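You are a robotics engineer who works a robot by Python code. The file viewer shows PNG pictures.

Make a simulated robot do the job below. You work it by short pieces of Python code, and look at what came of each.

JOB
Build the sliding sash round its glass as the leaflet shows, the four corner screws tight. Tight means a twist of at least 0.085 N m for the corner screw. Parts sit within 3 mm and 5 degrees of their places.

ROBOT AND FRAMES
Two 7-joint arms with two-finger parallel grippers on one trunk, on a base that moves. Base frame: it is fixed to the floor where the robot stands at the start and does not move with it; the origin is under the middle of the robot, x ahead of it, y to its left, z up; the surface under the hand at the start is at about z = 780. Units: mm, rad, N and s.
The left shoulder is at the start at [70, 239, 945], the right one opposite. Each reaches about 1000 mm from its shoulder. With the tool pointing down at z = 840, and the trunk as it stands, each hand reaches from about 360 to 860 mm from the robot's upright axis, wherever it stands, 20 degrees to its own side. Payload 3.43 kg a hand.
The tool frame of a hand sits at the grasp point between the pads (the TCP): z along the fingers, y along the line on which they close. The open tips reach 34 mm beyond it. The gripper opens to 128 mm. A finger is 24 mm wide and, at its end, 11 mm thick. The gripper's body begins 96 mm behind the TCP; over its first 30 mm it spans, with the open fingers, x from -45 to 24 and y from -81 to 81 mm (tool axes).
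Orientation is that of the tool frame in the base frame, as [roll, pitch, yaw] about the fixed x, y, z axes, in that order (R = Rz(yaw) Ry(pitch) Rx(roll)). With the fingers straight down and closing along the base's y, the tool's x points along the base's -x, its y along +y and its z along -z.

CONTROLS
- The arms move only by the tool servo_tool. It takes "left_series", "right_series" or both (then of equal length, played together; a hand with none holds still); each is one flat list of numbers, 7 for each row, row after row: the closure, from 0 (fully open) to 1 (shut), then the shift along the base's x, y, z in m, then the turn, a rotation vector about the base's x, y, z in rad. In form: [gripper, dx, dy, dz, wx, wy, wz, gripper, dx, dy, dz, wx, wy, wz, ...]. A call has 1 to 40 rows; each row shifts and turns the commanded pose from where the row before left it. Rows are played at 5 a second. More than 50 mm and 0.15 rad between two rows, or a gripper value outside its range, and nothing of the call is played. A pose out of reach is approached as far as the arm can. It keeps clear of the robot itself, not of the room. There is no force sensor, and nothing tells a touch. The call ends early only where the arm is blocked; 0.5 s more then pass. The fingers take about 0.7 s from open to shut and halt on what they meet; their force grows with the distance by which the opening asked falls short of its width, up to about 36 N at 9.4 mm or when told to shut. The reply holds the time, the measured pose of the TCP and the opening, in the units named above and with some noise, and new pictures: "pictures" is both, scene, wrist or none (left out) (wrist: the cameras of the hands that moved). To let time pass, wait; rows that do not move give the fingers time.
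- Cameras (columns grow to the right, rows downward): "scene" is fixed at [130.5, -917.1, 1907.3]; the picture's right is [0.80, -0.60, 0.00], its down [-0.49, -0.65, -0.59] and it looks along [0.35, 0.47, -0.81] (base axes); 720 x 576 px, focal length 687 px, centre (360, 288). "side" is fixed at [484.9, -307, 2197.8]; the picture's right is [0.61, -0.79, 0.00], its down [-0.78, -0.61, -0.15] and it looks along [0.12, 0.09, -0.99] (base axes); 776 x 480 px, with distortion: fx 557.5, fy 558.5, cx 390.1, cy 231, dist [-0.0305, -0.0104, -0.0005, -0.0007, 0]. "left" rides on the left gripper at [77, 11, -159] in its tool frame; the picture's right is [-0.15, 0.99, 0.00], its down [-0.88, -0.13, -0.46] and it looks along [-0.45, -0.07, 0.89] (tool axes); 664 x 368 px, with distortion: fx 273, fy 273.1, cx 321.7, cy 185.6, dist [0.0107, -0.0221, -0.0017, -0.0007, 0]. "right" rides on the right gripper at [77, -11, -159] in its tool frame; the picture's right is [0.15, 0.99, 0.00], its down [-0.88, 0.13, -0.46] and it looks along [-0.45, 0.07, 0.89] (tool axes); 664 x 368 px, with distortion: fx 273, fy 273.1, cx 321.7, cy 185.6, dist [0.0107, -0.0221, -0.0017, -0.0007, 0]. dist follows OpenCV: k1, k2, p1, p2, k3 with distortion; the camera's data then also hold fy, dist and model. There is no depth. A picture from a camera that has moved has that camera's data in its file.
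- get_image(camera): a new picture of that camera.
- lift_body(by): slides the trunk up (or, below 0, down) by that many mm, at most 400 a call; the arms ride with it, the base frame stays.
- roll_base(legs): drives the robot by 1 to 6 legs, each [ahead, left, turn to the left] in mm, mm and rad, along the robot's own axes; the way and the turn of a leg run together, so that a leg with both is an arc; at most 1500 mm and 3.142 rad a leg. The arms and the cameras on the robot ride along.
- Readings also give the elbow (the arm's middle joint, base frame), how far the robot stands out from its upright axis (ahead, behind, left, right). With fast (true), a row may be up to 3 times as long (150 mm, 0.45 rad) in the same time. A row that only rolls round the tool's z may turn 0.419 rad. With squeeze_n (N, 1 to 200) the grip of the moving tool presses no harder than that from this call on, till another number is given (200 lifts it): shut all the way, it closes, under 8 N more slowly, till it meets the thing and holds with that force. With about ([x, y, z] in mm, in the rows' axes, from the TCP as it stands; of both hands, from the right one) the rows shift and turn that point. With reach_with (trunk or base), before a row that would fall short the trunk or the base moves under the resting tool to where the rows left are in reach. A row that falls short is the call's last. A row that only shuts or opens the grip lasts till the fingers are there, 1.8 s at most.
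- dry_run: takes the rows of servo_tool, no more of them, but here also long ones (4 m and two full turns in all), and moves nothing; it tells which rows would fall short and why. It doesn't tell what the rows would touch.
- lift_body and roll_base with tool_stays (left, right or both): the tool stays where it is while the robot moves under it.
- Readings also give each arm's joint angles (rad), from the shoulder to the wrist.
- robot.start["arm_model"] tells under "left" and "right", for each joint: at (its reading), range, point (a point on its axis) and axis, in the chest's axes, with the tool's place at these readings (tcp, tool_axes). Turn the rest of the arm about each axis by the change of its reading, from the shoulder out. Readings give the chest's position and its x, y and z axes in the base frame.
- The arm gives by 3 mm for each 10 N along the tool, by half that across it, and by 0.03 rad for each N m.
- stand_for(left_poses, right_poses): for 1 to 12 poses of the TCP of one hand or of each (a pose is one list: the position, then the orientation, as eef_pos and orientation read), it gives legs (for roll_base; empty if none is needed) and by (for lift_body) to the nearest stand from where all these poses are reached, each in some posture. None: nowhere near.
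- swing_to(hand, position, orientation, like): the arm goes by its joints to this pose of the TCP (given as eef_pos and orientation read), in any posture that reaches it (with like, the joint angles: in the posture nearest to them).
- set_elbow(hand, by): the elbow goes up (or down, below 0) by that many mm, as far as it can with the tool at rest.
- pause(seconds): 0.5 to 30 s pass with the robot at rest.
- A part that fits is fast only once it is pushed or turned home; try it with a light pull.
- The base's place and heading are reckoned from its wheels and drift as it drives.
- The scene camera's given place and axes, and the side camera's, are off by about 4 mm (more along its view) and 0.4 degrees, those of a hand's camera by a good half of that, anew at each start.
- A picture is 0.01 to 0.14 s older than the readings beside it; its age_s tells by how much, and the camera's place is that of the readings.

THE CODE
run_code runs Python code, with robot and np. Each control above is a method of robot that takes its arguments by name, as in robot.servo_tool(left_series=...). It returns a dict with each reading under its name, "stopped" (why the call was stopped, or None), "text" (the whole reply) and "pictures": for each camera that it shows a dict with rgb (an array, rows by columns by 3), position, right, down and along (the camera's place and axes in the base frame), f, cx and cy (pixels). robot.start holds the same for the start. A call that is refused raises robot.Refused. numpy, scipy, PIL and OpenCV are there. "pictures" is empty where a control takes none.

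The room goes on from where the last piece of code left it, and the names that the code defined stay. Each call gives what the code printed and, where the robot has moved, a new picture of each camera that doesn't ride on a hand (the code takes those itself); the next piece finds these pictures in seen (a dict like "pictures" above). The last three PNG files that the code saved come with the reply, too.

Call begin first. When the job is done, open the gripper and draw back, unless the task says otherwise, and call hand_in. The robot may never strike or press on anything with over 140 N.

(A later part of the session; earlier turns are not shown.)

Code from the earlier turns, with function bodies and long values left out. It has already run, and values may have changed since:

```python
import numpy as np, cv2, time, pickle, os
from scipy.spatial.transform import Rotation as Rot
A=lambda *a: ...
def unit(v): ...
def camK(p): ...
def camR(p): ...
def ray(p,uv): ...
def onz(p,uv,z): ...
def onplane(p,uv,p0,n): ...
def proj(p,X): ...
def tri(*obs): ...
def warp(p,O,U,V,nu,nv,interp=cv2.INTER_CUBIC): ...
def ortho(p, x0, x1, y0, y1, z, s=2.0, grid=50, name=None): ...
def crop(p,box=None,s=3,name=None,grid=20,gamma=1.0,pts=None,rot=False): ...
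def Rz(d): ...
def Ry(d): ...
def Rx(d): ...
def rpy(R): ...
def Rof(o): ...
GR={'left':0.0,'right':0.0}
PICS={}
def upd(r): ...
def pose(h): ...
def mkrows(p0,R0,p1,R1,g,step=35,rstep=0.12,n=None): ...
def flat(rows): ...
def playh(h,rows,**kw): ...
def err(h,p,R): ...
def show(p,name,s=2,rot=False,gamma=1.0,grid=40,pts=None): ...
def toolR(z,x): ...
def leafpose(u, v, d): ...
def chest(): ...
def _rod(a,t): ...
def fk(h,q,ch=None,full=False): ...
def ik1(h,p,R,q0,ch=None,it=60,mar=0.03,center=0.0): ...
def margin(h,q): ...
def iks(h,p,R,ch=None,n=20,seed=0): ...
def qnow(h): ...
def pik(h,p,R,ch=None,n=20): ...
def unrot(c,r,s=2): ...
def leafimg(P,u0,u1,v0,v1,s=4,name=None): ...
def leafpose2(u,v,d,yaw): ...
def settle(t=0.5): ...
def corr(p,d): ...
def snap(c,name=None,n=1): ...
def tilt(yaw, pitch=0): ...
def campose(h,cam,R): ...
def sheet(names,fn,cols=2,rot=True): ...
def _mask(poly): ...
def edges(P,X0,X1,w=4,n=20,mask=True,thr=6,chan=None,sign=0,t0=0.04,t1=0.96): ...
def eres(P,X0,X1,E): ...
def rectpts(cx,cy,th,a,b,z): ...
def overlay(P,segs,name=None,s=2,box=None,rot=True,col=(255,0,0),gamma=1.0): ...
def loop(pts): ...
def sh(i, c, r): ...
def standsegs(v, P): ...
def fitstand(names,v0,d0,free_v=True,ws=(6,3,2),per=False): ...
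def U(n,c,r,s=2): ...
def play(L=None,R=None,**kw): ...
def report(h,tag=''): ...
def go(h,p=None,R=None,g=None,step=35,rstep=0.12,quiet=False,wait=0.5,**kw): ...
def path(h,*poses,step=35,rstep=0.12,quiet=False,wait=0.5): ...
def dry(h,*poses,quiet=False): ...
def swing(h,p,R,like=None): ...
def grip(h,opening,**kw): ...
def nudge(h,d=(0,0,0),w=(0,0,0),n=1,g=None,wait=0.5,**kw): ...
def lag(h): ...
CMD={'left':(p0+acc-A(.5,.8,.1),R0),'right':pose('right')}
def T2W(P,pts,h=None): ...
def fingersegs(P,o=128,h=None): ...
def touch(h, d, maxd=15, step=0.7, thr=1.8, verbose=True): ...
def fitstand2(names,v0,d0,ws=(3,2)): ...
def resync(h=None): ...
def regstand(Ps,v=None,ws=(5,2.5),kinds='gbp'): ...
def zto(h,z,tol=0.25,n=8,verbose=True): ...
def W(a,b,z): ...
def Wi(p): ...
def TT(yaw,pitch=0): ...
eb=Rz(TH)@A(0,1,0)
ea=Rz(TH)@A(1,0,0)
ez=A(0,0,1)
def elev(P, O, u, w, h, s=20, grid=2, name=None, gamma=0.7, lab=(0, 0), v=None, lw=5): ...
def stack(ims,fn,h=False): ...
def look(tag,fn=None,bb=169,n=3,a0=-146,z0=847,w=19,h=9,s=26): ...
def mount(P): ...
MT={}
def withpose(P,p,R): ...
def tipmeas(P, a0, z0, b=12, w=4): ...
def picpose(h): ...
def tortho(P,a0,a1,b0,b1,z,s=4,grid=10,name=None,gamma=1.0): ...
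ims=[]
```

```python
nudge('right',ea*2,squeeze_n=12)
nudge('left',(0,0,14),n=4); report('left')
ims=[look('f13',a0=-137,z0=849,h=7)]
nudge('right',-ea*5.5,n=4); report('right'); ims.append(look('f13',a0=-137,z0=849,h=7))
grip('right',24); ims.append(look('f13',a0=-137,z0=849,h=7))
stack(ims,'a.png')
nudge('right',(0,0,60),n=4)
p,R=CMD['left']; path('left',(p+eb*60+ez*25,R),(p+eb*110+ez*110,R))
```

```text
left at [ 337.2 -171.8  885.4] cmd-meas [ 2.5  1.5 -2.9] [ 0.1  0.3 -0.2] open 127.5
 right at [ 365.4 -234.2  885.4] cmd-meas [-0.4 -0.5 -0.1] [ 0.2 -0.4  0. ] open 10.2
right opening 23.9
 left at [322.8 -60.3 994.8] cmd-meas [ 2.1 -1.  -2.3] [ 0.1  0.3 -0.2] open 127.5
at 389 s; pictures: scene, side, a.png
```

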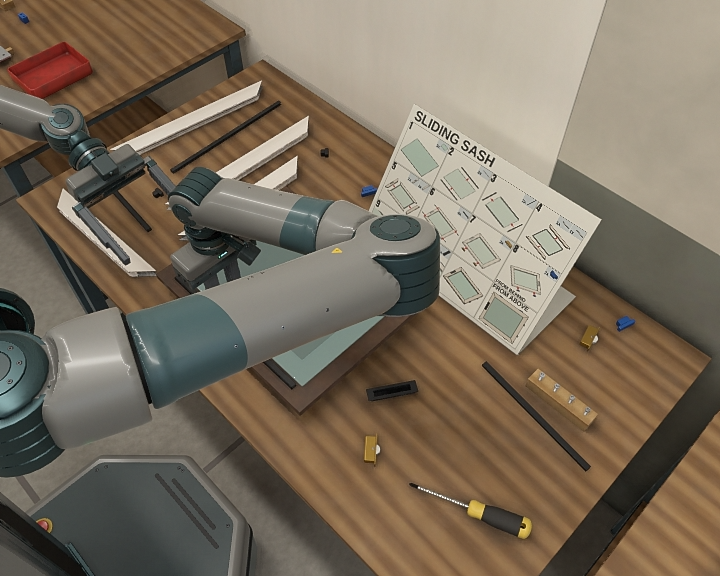

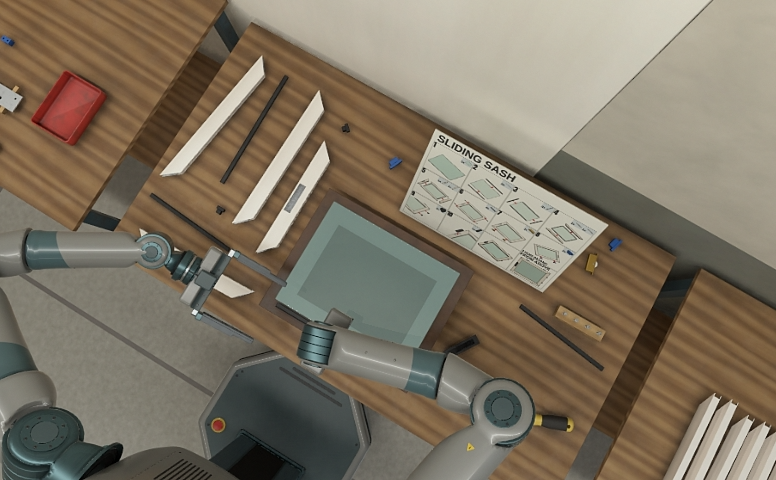

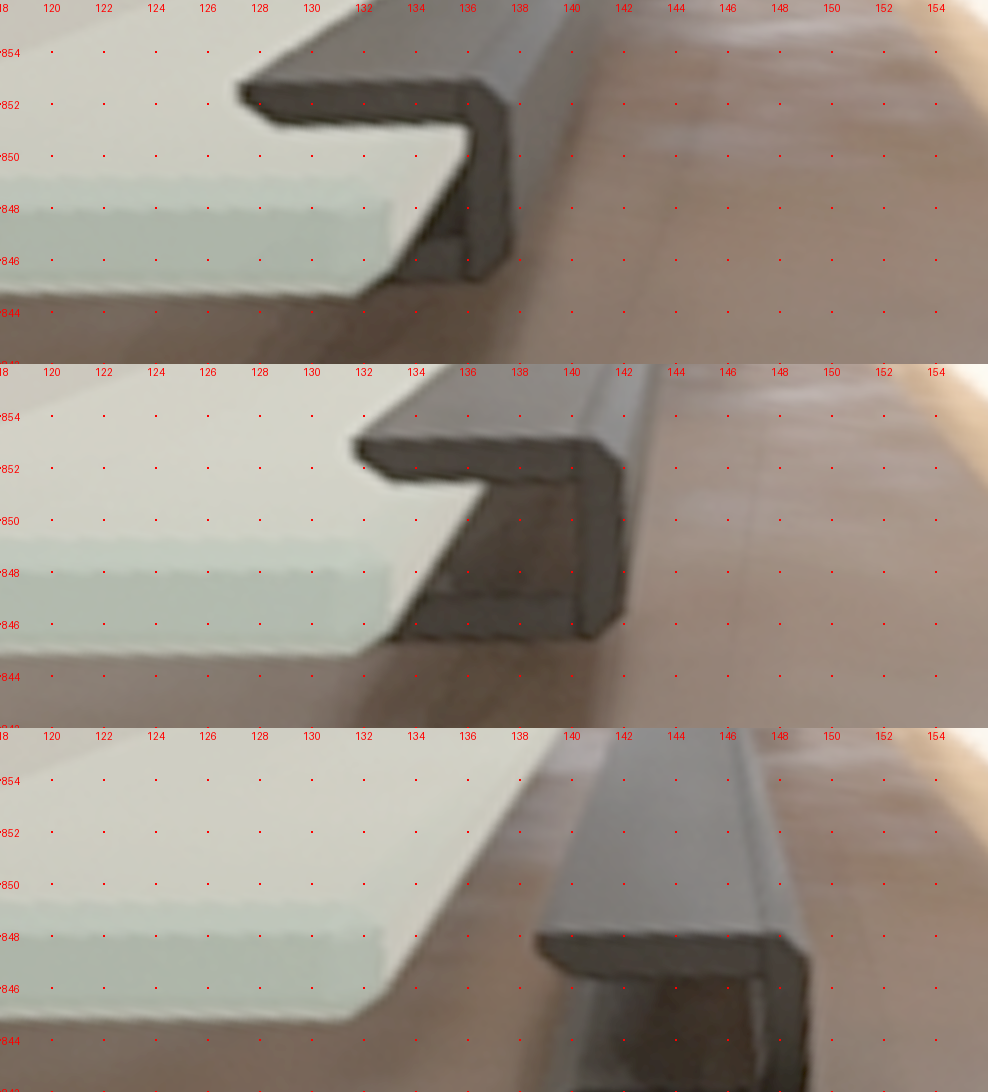

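```python
lib7 = r'''
def snap(c,name=None,n=1,al=0.6):
    p=robot.get_image(camera=c)['pictures'][c]; p=dict(p)
    if n>1:
        acc=p['rgb'].astype(float)
        for i in range(n-1): acc+=robot.get_image(camera=c)['pictures'][c]['rgb']
        p['rgb']=(acc/n+.5).astype(np.uint8)
    p['cam']=c
    p['tcps']={h:pose(h) for h in GR}; p['cmds']=dict(CMD)
    if c in GR:
        pos,Rc=np.array(p['position'],float),camR(p); t,Rm=MT[c]; u,_,vt=np.linalg.svd(Rc); Rp=(u@vt).T@Rm; pp=pos-Rp@t
        pr,Rr=pose(c); pm=(pp+pr)/2; Rmn=Rot.from_matrix([Rp,Rr]).mean().as_matrix()
        p['meas']=(pm,Rmn)
        pc,Rcm=CMD[c]; pc=pc-OFF[c]
        if np.linalg.norm(pc-pm)>3: al=0
        pe=pm+al*(pc-pm); Re=Rot.from_rotvec(0.5*al*Rot.from_matrix(Rcm@Rmn.T).as_rotvec()).as_matrix()@Rmn
        p=withpose(p,pe,Re)
    elif c in DCF: p=corr(p,DCF[c])
    if name: PICS[name]=p
    return p
OFF={'left':np.zeros(3),'right':np.zeros(3)}
DCF={}
def recal(h,d=3.0):
    # average the noisy readings over small moves in free air, to find the offset of the tracked command
    es=[];ws=[]
    for v in [(d,0,0),(-d,d,0),(0,-d,d),(-d,0,0),(d,-d,0),(0,d,-d)]:
        nudge(h,v); P=snap(h); pm,Rm=P['meas']; es.append(CMD[h][0]-pm); ws.append(Rot.from_matrix(CMD[h][1]@Rm.T).as_rotvec())
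    e=np.mean(es,0); w=np.mean(ws,0); print(h,'cmd offset',e.round(2),np.degrees(w).round(2),'sd',np.std(es,0).round(2),np.degrees(np.std(ws,0)).round(2))
    CMD[h]=(CMD[h][0]-e,Rot.from_rotvec(-w).as_matrix()@CMD[h][1]); return e
'''
open('lib7.py','w').write(lib7); exec(lib7)
go('right',W(-100,-330,980),TT(90)); recal('right')
go('left',W(-70,20,1000),TT(0)); recal('left')
go('left',W(-110,0,930),TT(0)); P=snap('left','h1',2)
tortho(P,-180,-100,-220,220,848,3.5,10,'a.png')
```

```text
right at [ 445.4 -556.3  978.2] cmd-meas [ 1.  -0.4  1.8] [ 0.  -0.  -0.1] open 23.9
right cmd offset [0.06 0.25 0.96] [ 0.04  0.01 -0.04] sd [0.39 0.34 0.5 ] [0.03 0.02 0.02]
 left at [ 428.1 -205.7 1001. ] cmd-meas [ 1.2 -0.2 -1. ] [-0.  -0.2  0.1] open 127.5
left cmd offset [ 1.82 -0.74 -1.52] [ 0.02 -0.21  0.11] sd [0.6 0.7 0.4] [0.03 0.02 0.02]
 left at [ 393.2 -231.5  929. ] cmd-meas [-0.9  0.5  1. ] [-0.1  0.3  0.2] open 127.5
at 413 s; pictures: scene, side, a.png
```

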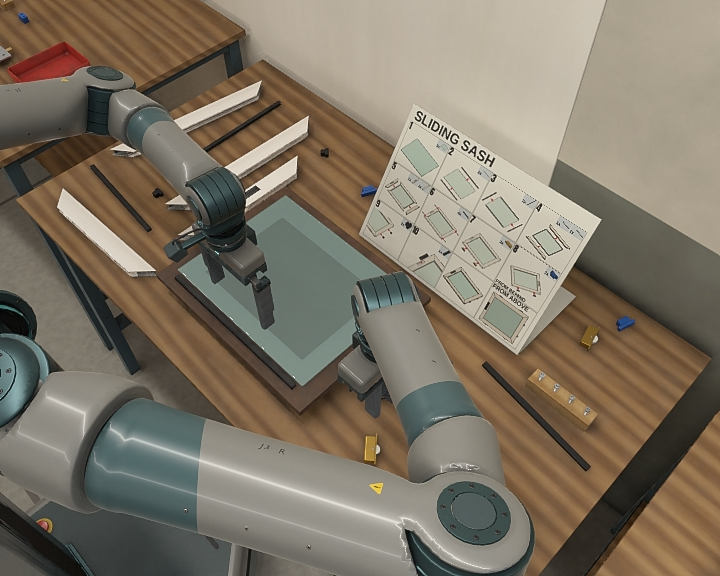

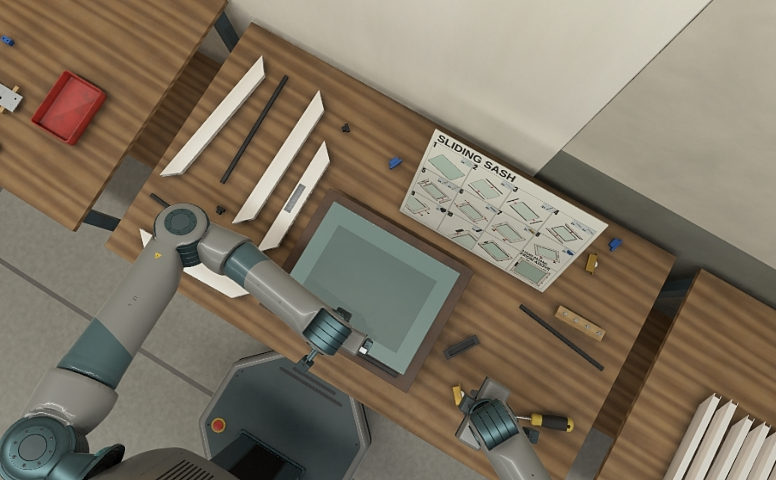

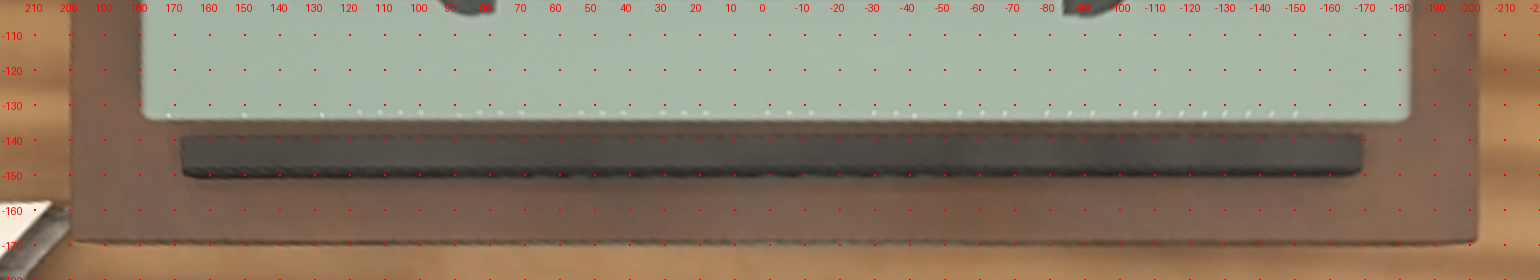

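```python
def observe_near(zc=862,pitch=70):
    p,R=campose('left',W(-143,243,zc),TT(-90,pitch)); return p,R
p,R=observe_near()
path('left',(W(-110,60,1000),TT(0)),(p+eb*110+ez*110,R),(p+eb*60+ez*25,R),(p,R))
path('right',(W(-161.5,-1,950),TT(90)),(W(-161.5,-1,895),None))
go('right',W(-161.5,-1,884),step=4); ims=[look('i1',a0=-150,z0=846)]
go('right',W(-161.5,-1,880.3),step=2); ims.append(look('i2',a0=-150,z0=846))
nudge('right',-ea*13,n=6); report('right'); ims.append(look('i3',a0=-150,z0=846))
stack(ims,'a.png')
```

```text
left at [ 341.9 -171.1  877.9] cmd-meas [-2.2  0.8  2.1] [ 0.1 -0.   0. ] open 127.5
 right at [ 340.7 -237.1  896.2] cmd-meas [ 0.7 -1.8 -1.2] [ 0.1 -0.  -0.1] open 23.9
 right at [ 341.8 -237.9  883.9] cmd-meas [-0.4 -1.   0.1] [ 0.1 -0.  -0.1] open 23.9
 right at [ 340.9 -237.8  882.7] cmd-meas [ 0.5 -1.1 -2.4] [ 0.1  0.1 -0.1] open 23.9
 right at [ 328.4 -240.   881.1] cmd-meas [ 0.1 -0.7 -0.8] [ 0.1  0.1 -0.1] open 24.4
at 429 s; pictures: scene, side, a.png
```

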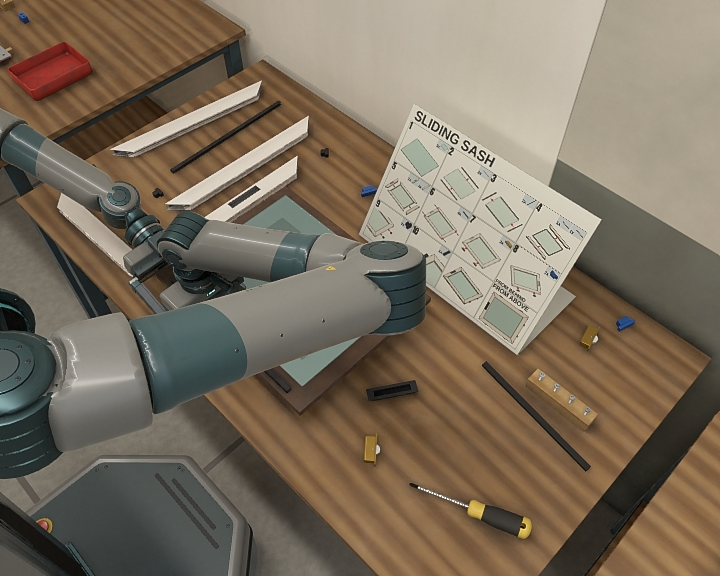

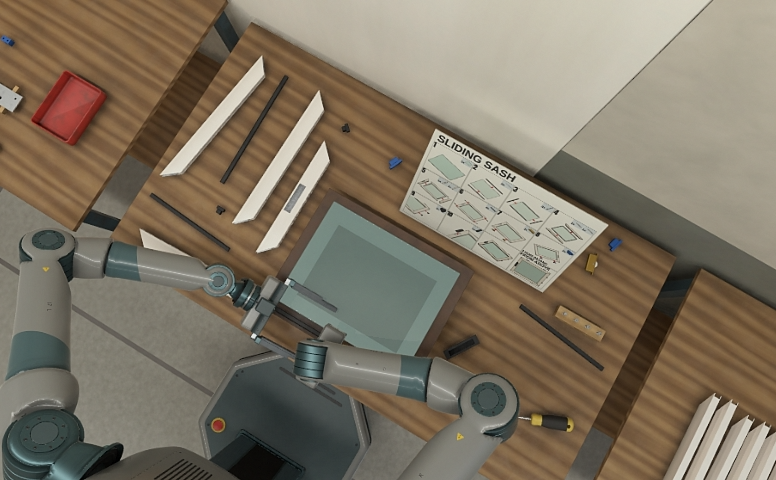

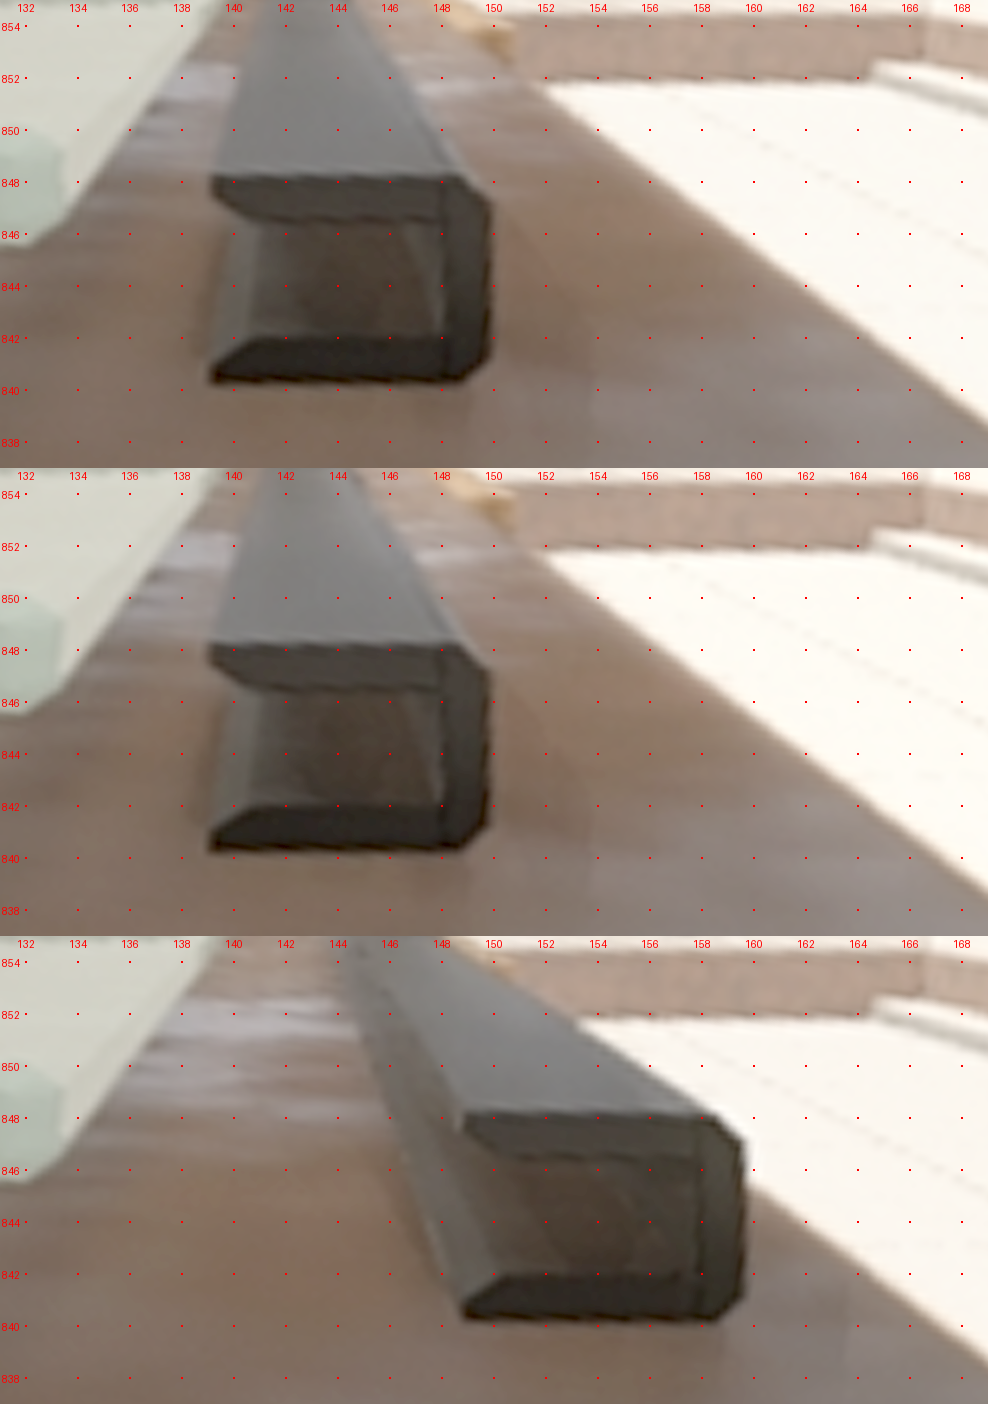

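```python
nudge('right',(0,0,8),n=2); grip('right',13.5)
go('right',W(-154.3,-0.7,888),TT(90)); go('right',W(-154.3,-0.7,879.9),step=3)
c=CMD['left'][0]; go('left',A(c[0],c[1],871),step=3)
grip('right',0,squeeze_n=6); ims=[look('i4')]
go('right',W(-154.3,-0.7,884.3),step=1.5); 
go('right',W(-142.5,-1.6,884.3),step=3); ims.append(look('i5',a0=-140,z0=849))
stack(ims,'a.png')
```

```text
right opening 17.8
 right at [ 349.5 -237.   889.4] cmd-meas [-1.  -0.7 -1.4] [ 0.  -0.1 -0.1] open 17.6
 right at [ 349.  -237.7  880.6] cmd-meas [-0.5  0.  -0.7] [ 0.2 -0.3 -0. ] open 13.3
 left at [ 340.3 -171.2  872.6] cmd-meas [-0.6  0.9 -1.6] [0.3 0.5 0.1] open 127.5
right opening 10.3
 right at [ 348.3 -238.2  885.3] cmd-meas [ 0.2  0.5 -1. ] [-0.2 -0.1 -0.1] open 10.3
 right at [ 360.7 -236.8  885.1] cmd-meas [-0.4 -0.2 -0.8] [ 0.3 -0.1 -0.1] open 10.2
at 441 s; pictures: scene, side, a.png
```

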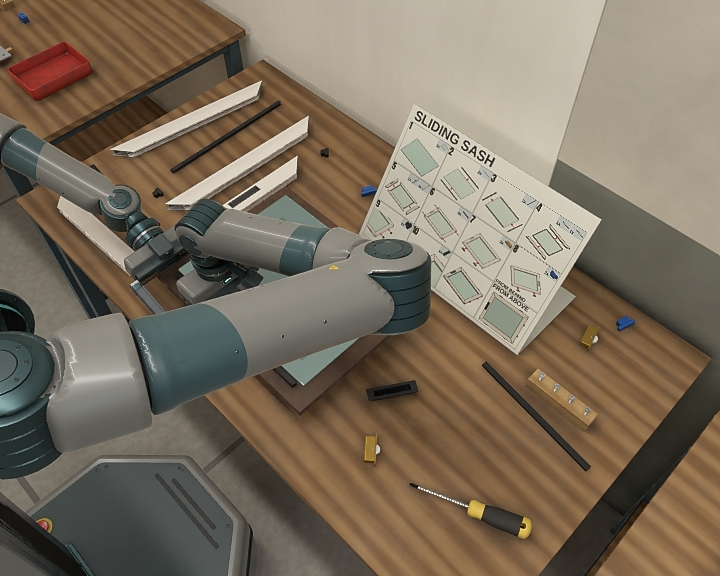

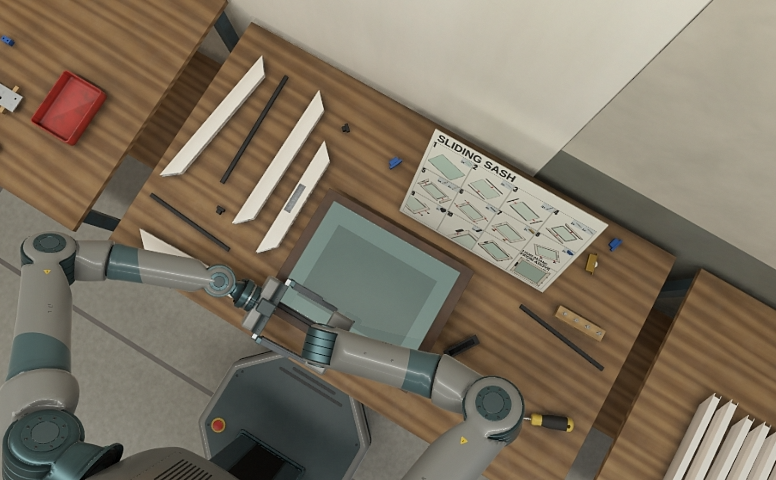

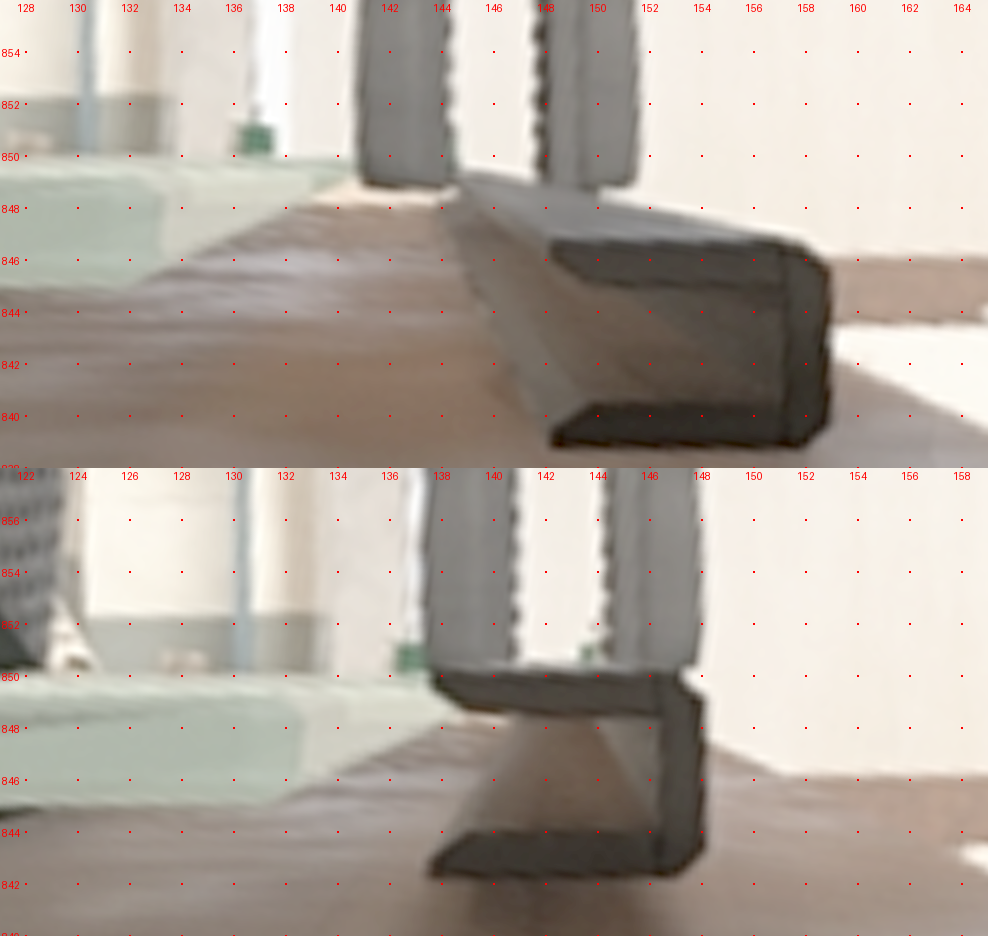

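```python
def snapload(c,name=None,n=3): return snap(c,name,n,al=0)
def look(tag=None,fn=None,bb=169,n=3,a0=-146,z0=847,w=19,h=9,s=26):
    P=snap('left',tag,n,al=0); return elev(P,W(a0,bb,z0),-ea,w,h,s,name=fn,lab=(-a0,z0),gamma=0.55)
ims=[]
nudge('right',ea*2+ez*0.6,w=0.15*ea); report('right'); ims.append(look(a0=-135,z0=848.5,h=7))
nudge('right',ea*2.5); report('right'); ims.append(look(a0=-135,z0=848.5,h=7))
stack(ims,'a.png')
```

```text
right at [ 362.4 -236.5  885.6] cmd-meas [-0.1 -0.2 -0.7] [ 0.4  0.1 -0.1] open 10.3
 right at [ 366.  -236.1  885.5] cmd-meas [-1.2 -0.3 -0.6] [ 0.4  0.1 -0.1] open 10.3
at 444 s; pictures: scene, side, a.png
```

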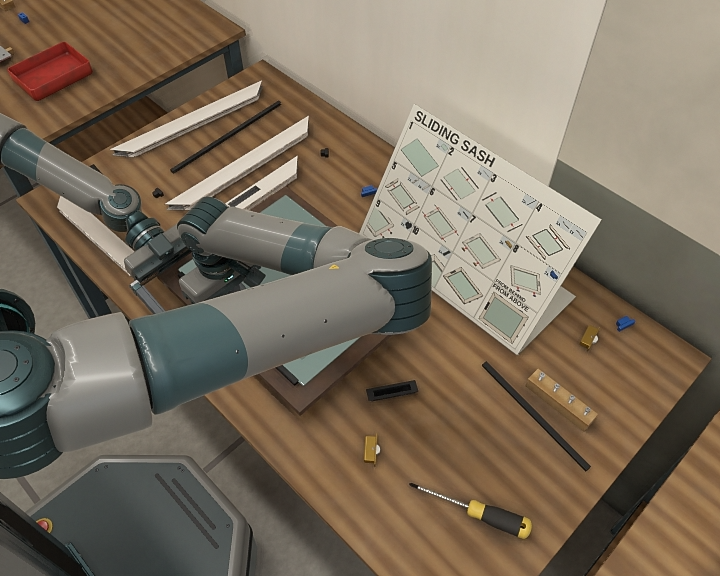

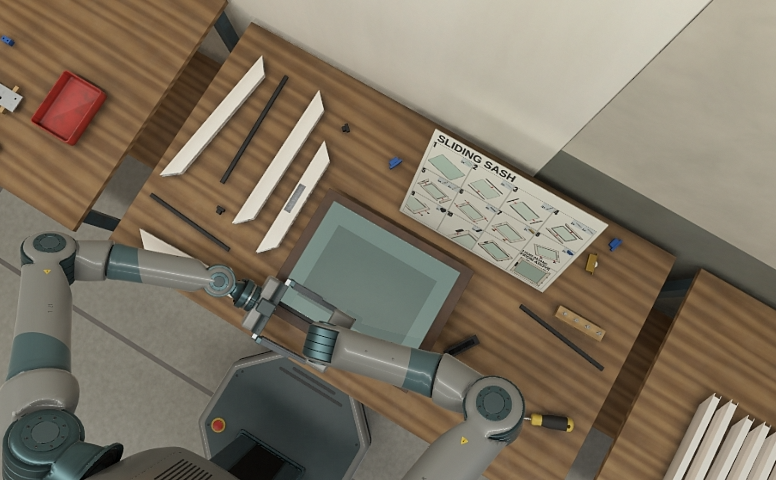

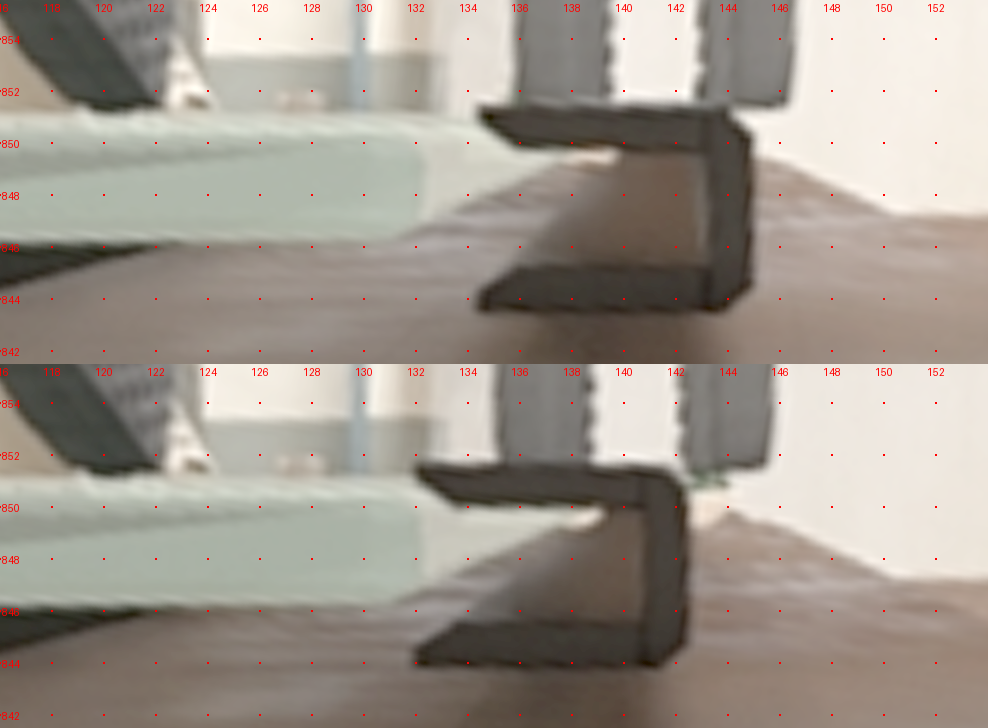

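```python
nudge('left',(0,0,-3)); report('left')
ims=[]
for d in (3,3,3,3):
    nudge('right',ea*d); report('right'); ims.append(look(a0=-133,z0=848.5,h=6))
stack(ims,'a.png'); print(Wi(CMD['right'][0]))
```

```text
left at [ 340.8 -171.3  872.1] cmd-meas [-1.1  1.  -4.1] [0.5 1.2 0.2] open 127.6
 right at [ 369.1 -235.9  885.4] cmd-meas [-1.4 -0.1 -0.5] [0.4 0.1 0. ] open 10.3
 right at [ 372.1 -235.1  885.7] cmd-meas [-1.4 -0.5 -0.8] [ 0.4 -0.  -0.1] open 10.3
 right at [ 372.6 -234.7  884.9] cmd-meas [ 1.1 -0.5  0. ] [ 0.2 -0.1 -0.1] open 10.3
 right at [ 373.  -234.3  884.9] cmd-meas [ 3.7 -0.5  0. ] [ 0.2 -0.6 -0.1] open 10.3
[-126.    -1.6  884.9]
at 449 s; pictures: scene, side, a.png
```

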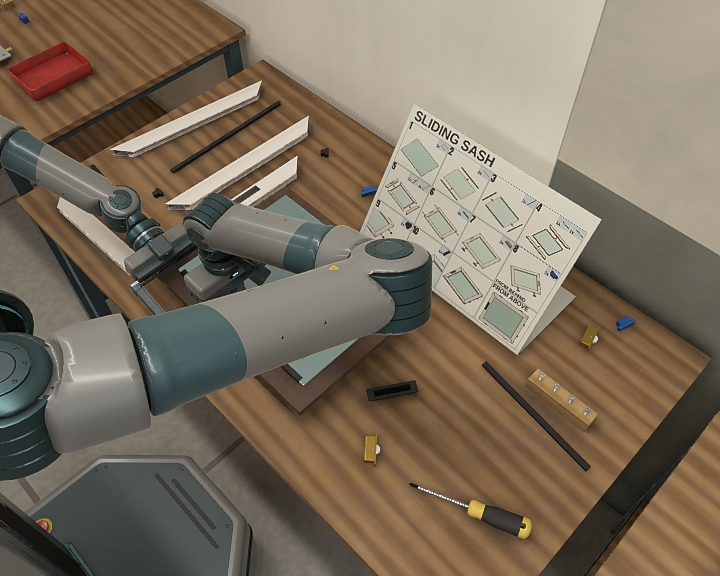

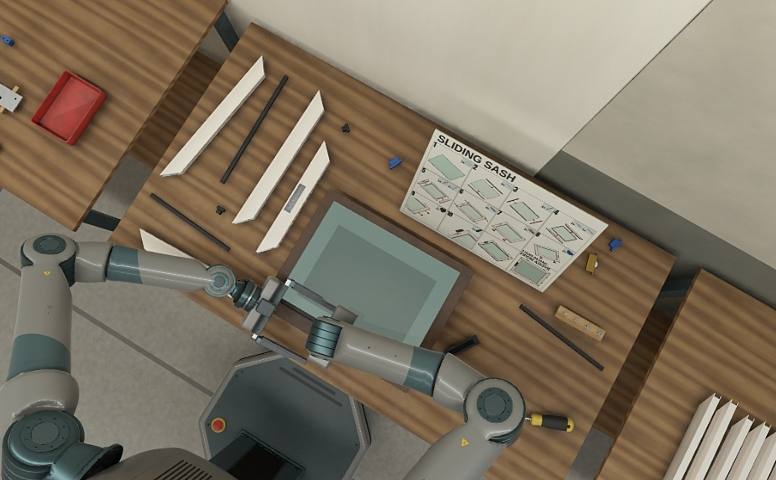

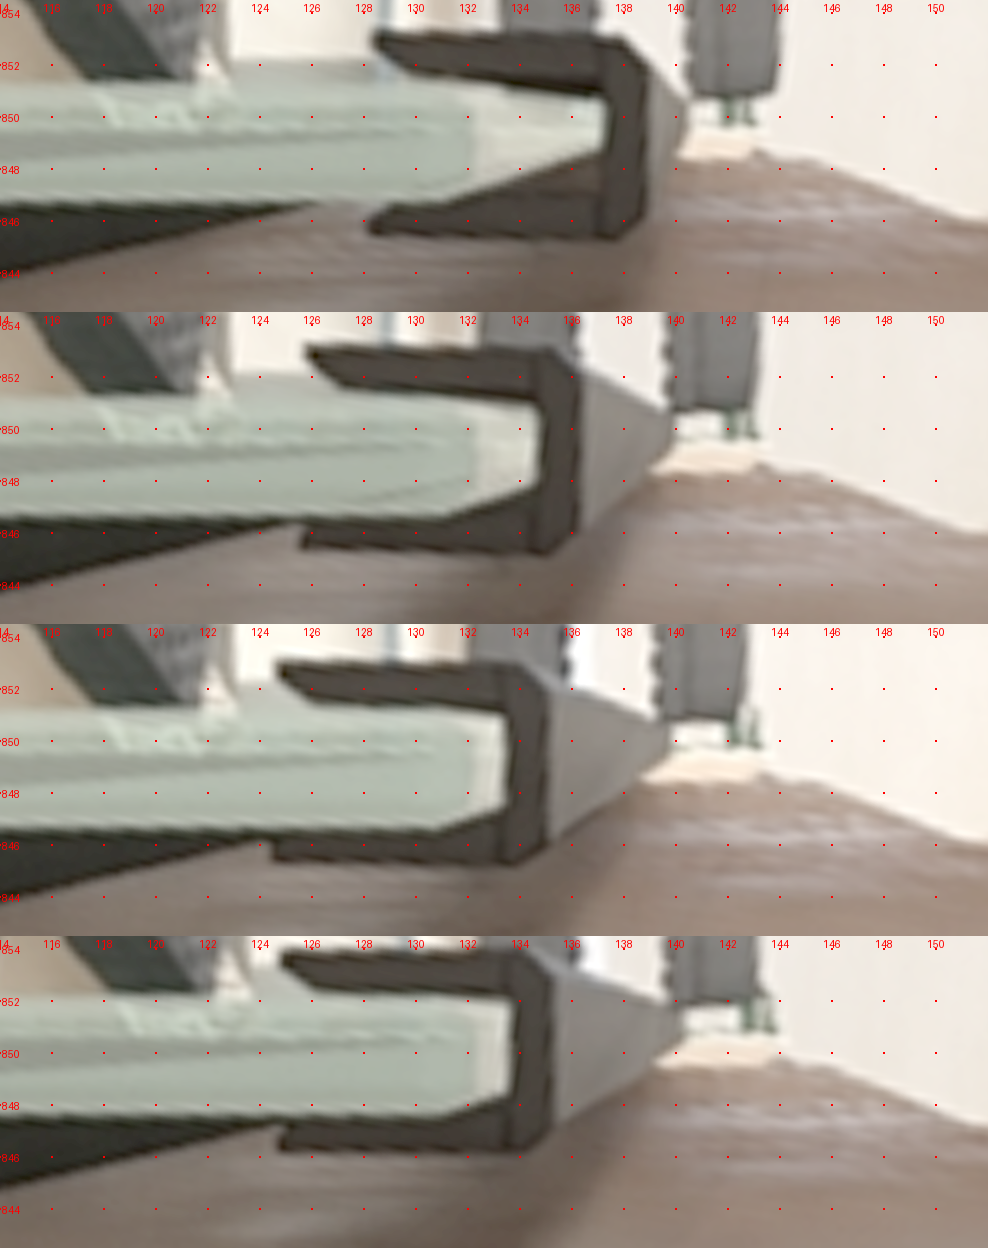

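```python
ims=[]
for a in (-130.7,-132.2,-133.5,-134.8):
    c=Wi(CMD['right'][0]); nudge('right',ea*(a-c[0])); report('right'); ims.append(look(a0=-133,z0=848.5,h=6))
stack(ims,'a.png')
```

```text
right at [ 372.4 -234.2  885. ] cmd-meas [-0.4 -1.2 -0.1] [0.1 0.2 0. ] open 10.3
 right at [ 373.4 -233.6  885.6] cmd-meas [-2.9 -2.  -0.7] [ 0.1  0.5 -0.1] open 10.0
 right at [ 369.3 -235.2  887.4] cmd-meas [-0.1 -0.6 -2.5] [-0.2 -0.1 -0.1] open 0.0
 right at [ 368.4 -234.3  887.5] cmd-meas [-0.5 -1.6 -2.6] [-0.2 -0.1 -0.1] open 0.0
at 453 s; pictures: scene, side, a.png
```

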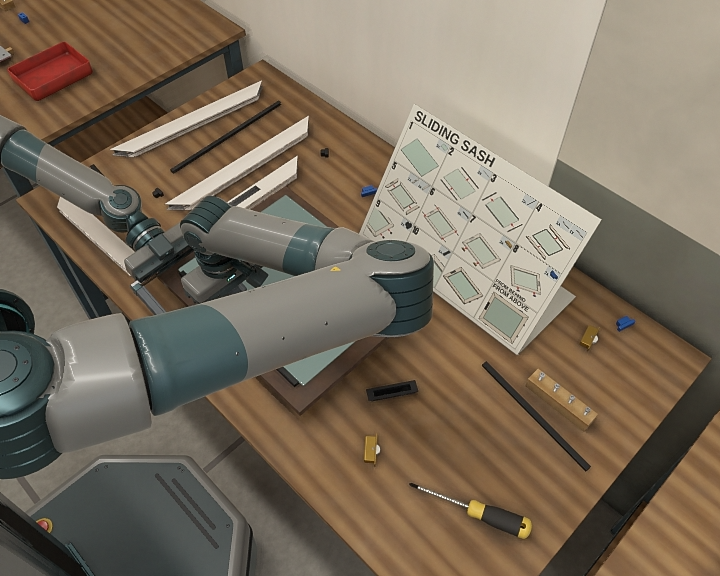

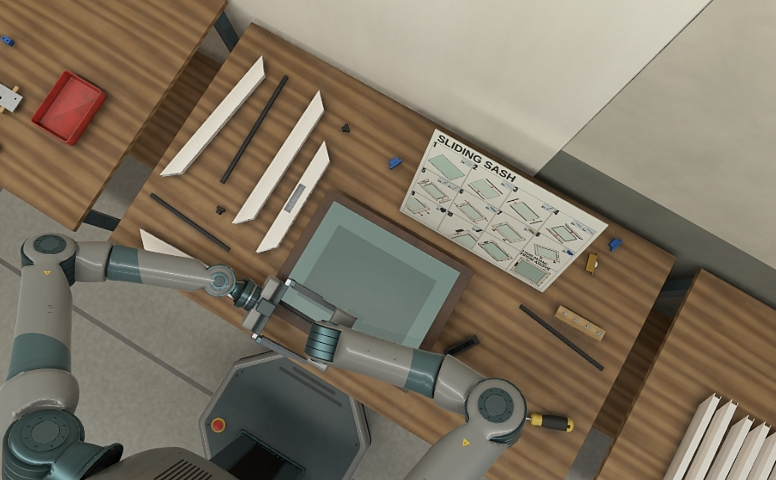

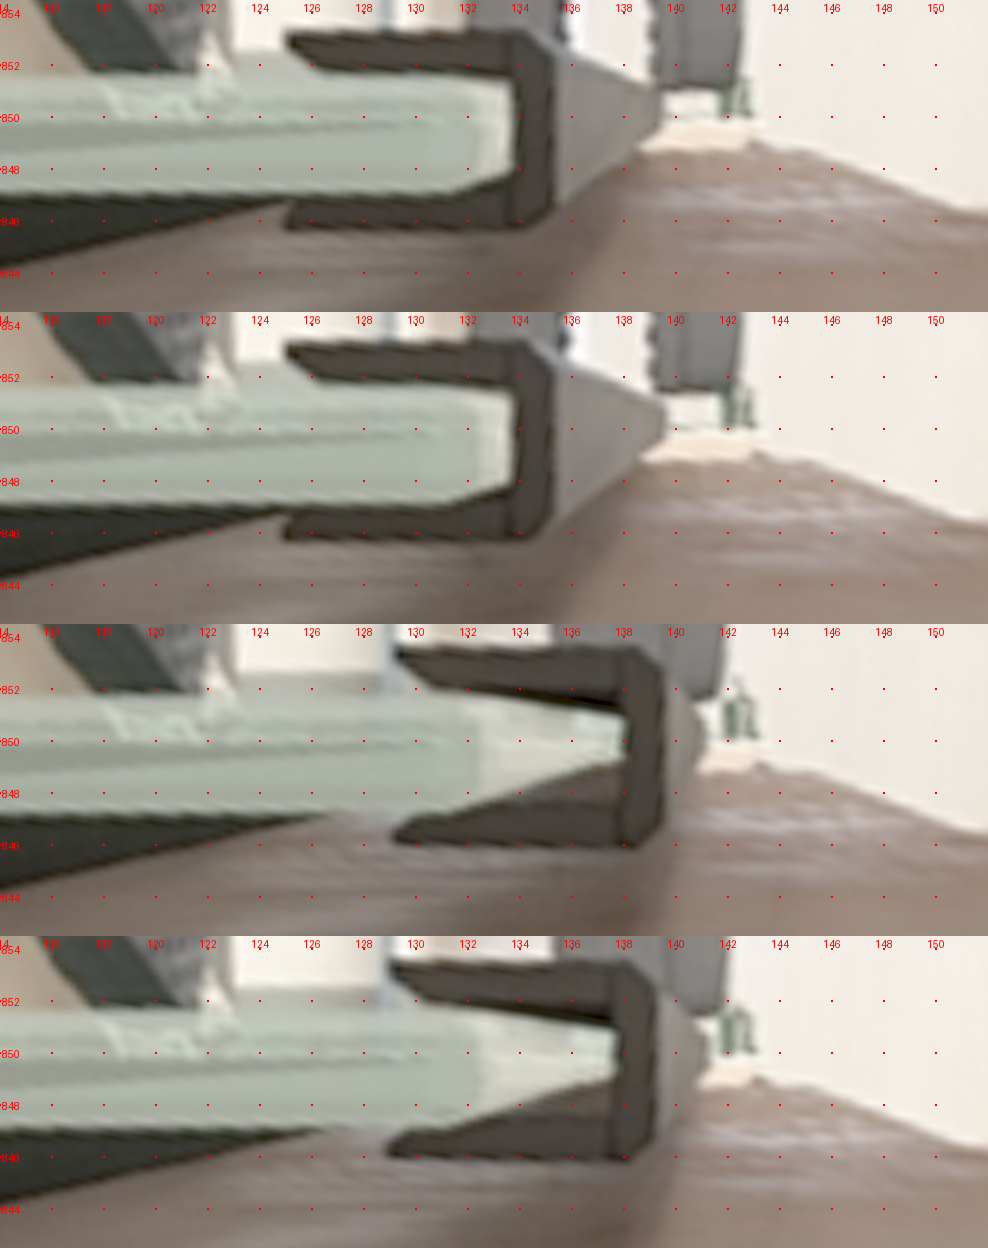

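```python
ims=[]
nudge('right',ea*5,n=4); report('right'); ims.append(look(a0=-133,z0=848.5,h=6))
nudge('right',(0,0,8),n=2); ims.append(look(a0=-133,z0=848.5,h=6))
stack(ims,'a.png')
```

```text
right at [ 372.4 -235.   886.3] cmd-meas [ 0.5 -0.3 -1.4] [-0.2 -0.1 -0. ] open 0.0
at 456 s; pictures: scene, side, a.png
```

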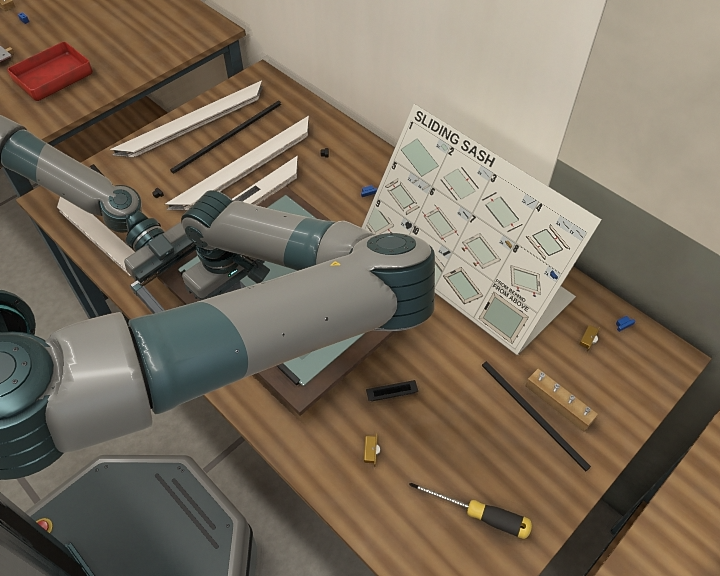

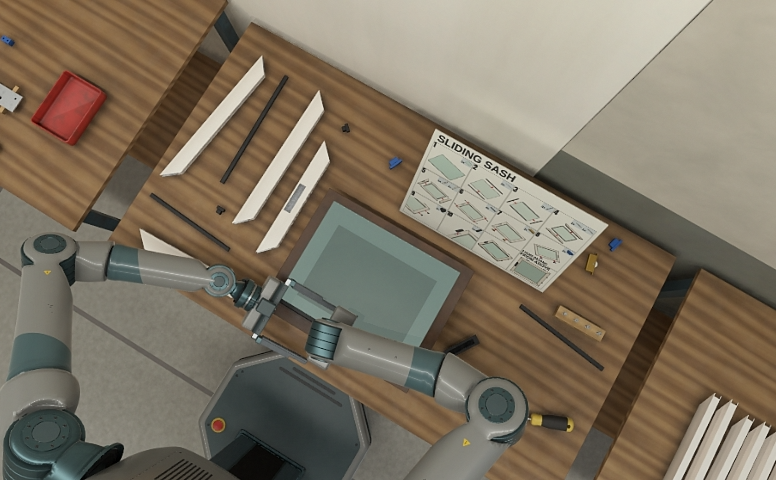

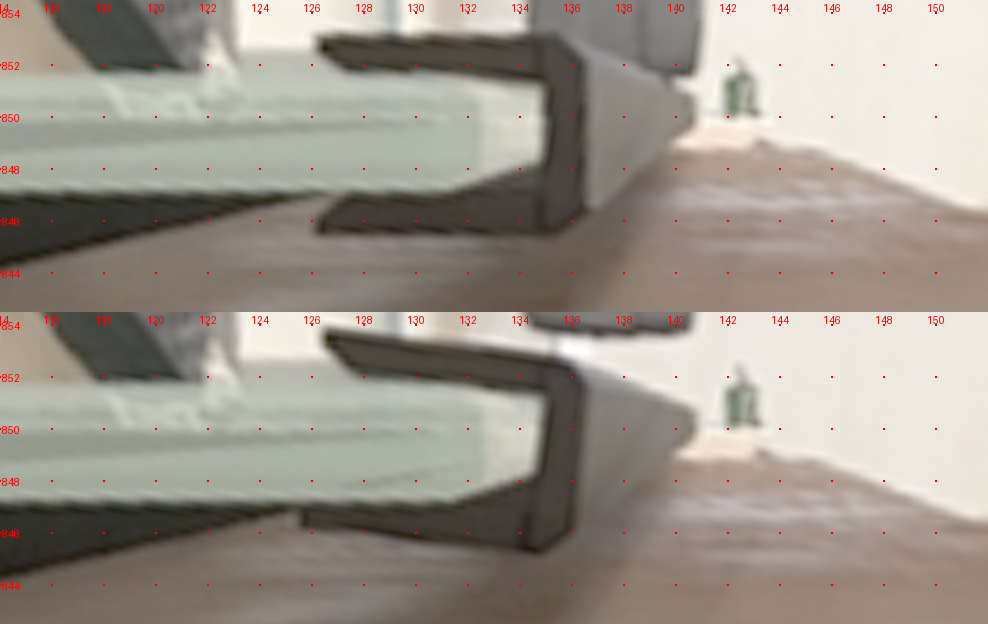

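```python
ims=[]
path('right',(W(-153,-1.6,893),None),(W(-153,-1.6,877),None),step=6)
go('right',W(-147,-1.6,877),step=2); ims.append(look(a0=-133,z0=848.5,h=6))
go('right',W(-142.5,-1.6,877),step=1.5); ims.append(look(a0=-133,z0=848.5,h=6))
go('right',W(-153,-1.6,877),step=3); ims.append(look(a0=-133,z0=848.5,h=6))
stack(ims,'a.png')
```

```text
right at [ 351.2 -238.5  877.5] cmd-meas [-1.3  0.1 -0.5] [-0.2 -0.1 -0.1] open 0.0
 right at [ 356.8 -237.5  877. ] cmd-meas [-1.  -0.1  0. ] [-0.2 -0.1 -0.1] open 0.0
 right at [ 358.  -236.4  878.3] cmd-meas [ 2.3 -0.6 -1.3] [ 0.1 -0.3 -0.4] open 0.0
 right at [ 351.2 -237.2  877.3] cmd-meas [-1.3 -1.2 -0.3] [ 0.1  0.1 -0.2] open 0.0
at 463 s; pictures: scene, side, a.png
```

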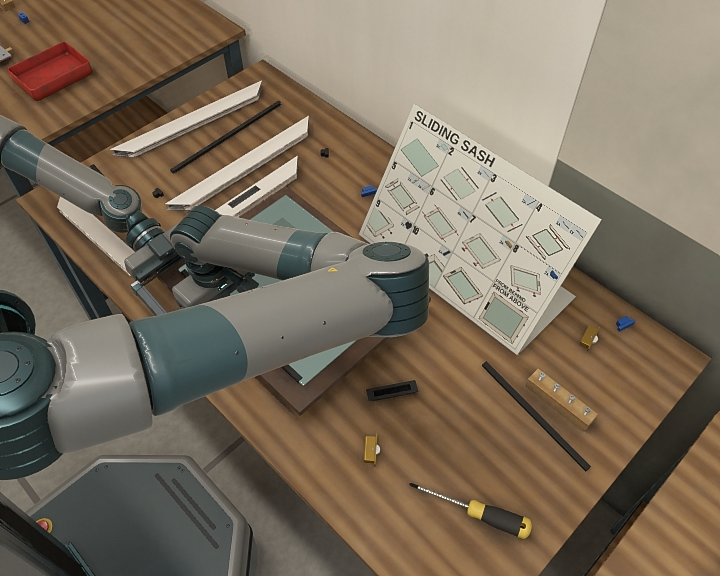

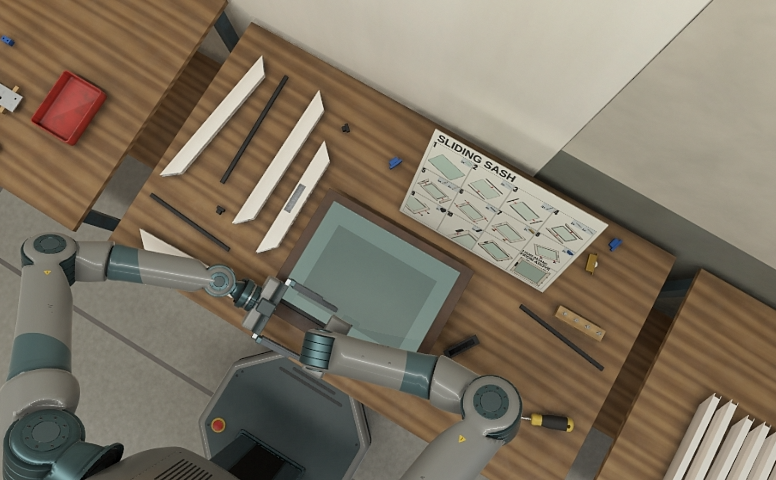

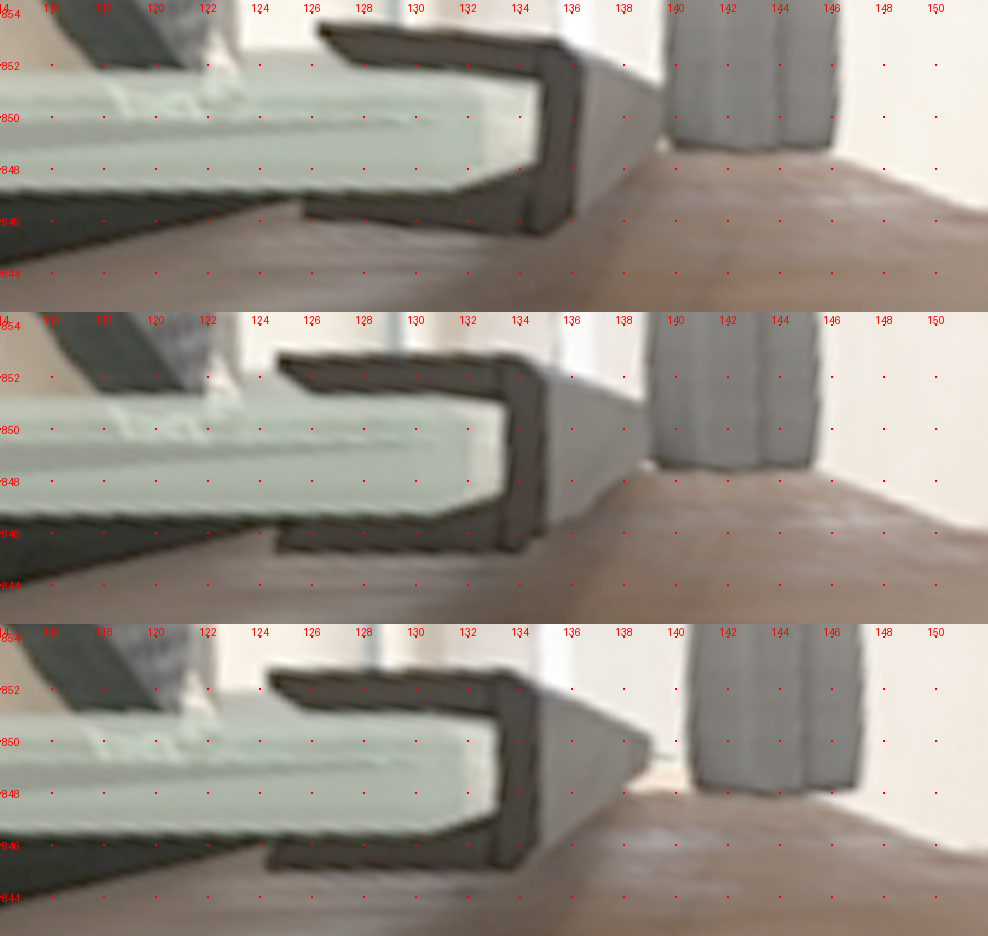

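```python
go('right',W(-153,-1.6,940))
nudge('left',(0,0,16),n=4)
p,R=CMD['left']; path('left',(p+eb*60+ez*25,R),(p+eb*110+ez*110,R),(W(0,250,1000),TT(0)))
path('right',(W(0,-30,960),TT(90)),(W(163,-1.6,930),TT(90)))
go('right',W(163,-1.6,877),step=8)
go('right',W(149.3,-1.6,877),step=1.5)
go('right',W(160,-1.6,877),step=4)
path('right',(W(160,-1.6,940),None),(W(0,-330,980),TT(90)))
go('left',W(40,0,960),TT(0)); P=snap('left','j1',2)
tortho(P,-180,180,-220,220,851,3,20,'a.png')
```

```text
right at [ 349.2 -237.6  940.6] cmd-meas [ 0.7 -0.8 -0.6] [ 0.1  0.1 -0.2] open 0.0
 left at [ 467.7   30.  1001.6] cmd-meas [ 0.1  1.4 -1.6] [ 0.   0.2 -0. ] open 127.5
 right at [ 665.  -194.9  929.4] cmd-meas [-2.  -1.1  0.6] [-0.1 -0.  -0.2] open 0.0
 right at [ 663.7 -195.9  876.7] cmd-meas [-0.7 -0.1  0.3] [-0.1 -0.  -0.2] open 0.0
 right at [ 651.7 -197.4  877.9] cmd-meas [-2.2 -0.5 -0.9] [-0.1  0.4 -0.2] open 0.0
 right at [ 659.2 -196.5  877.3] cmd-meas [ 0.9  0.1 -0.3] [-0.1  0.1 -0.2] open 0.0
 right at [ 545.  -543.4  982. ] cmd-meas [ 0.5  0.1 -2. ] [-0.1  0.1 -0.2] open 0.0
 left at [ 540.1 -212.6  961.8] cmd-meas [ 0.8  1.7 -1.8] [-0.1  0.3 -0. ] open 127.5
at 490 s; pictures: scene, side, a.png
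```

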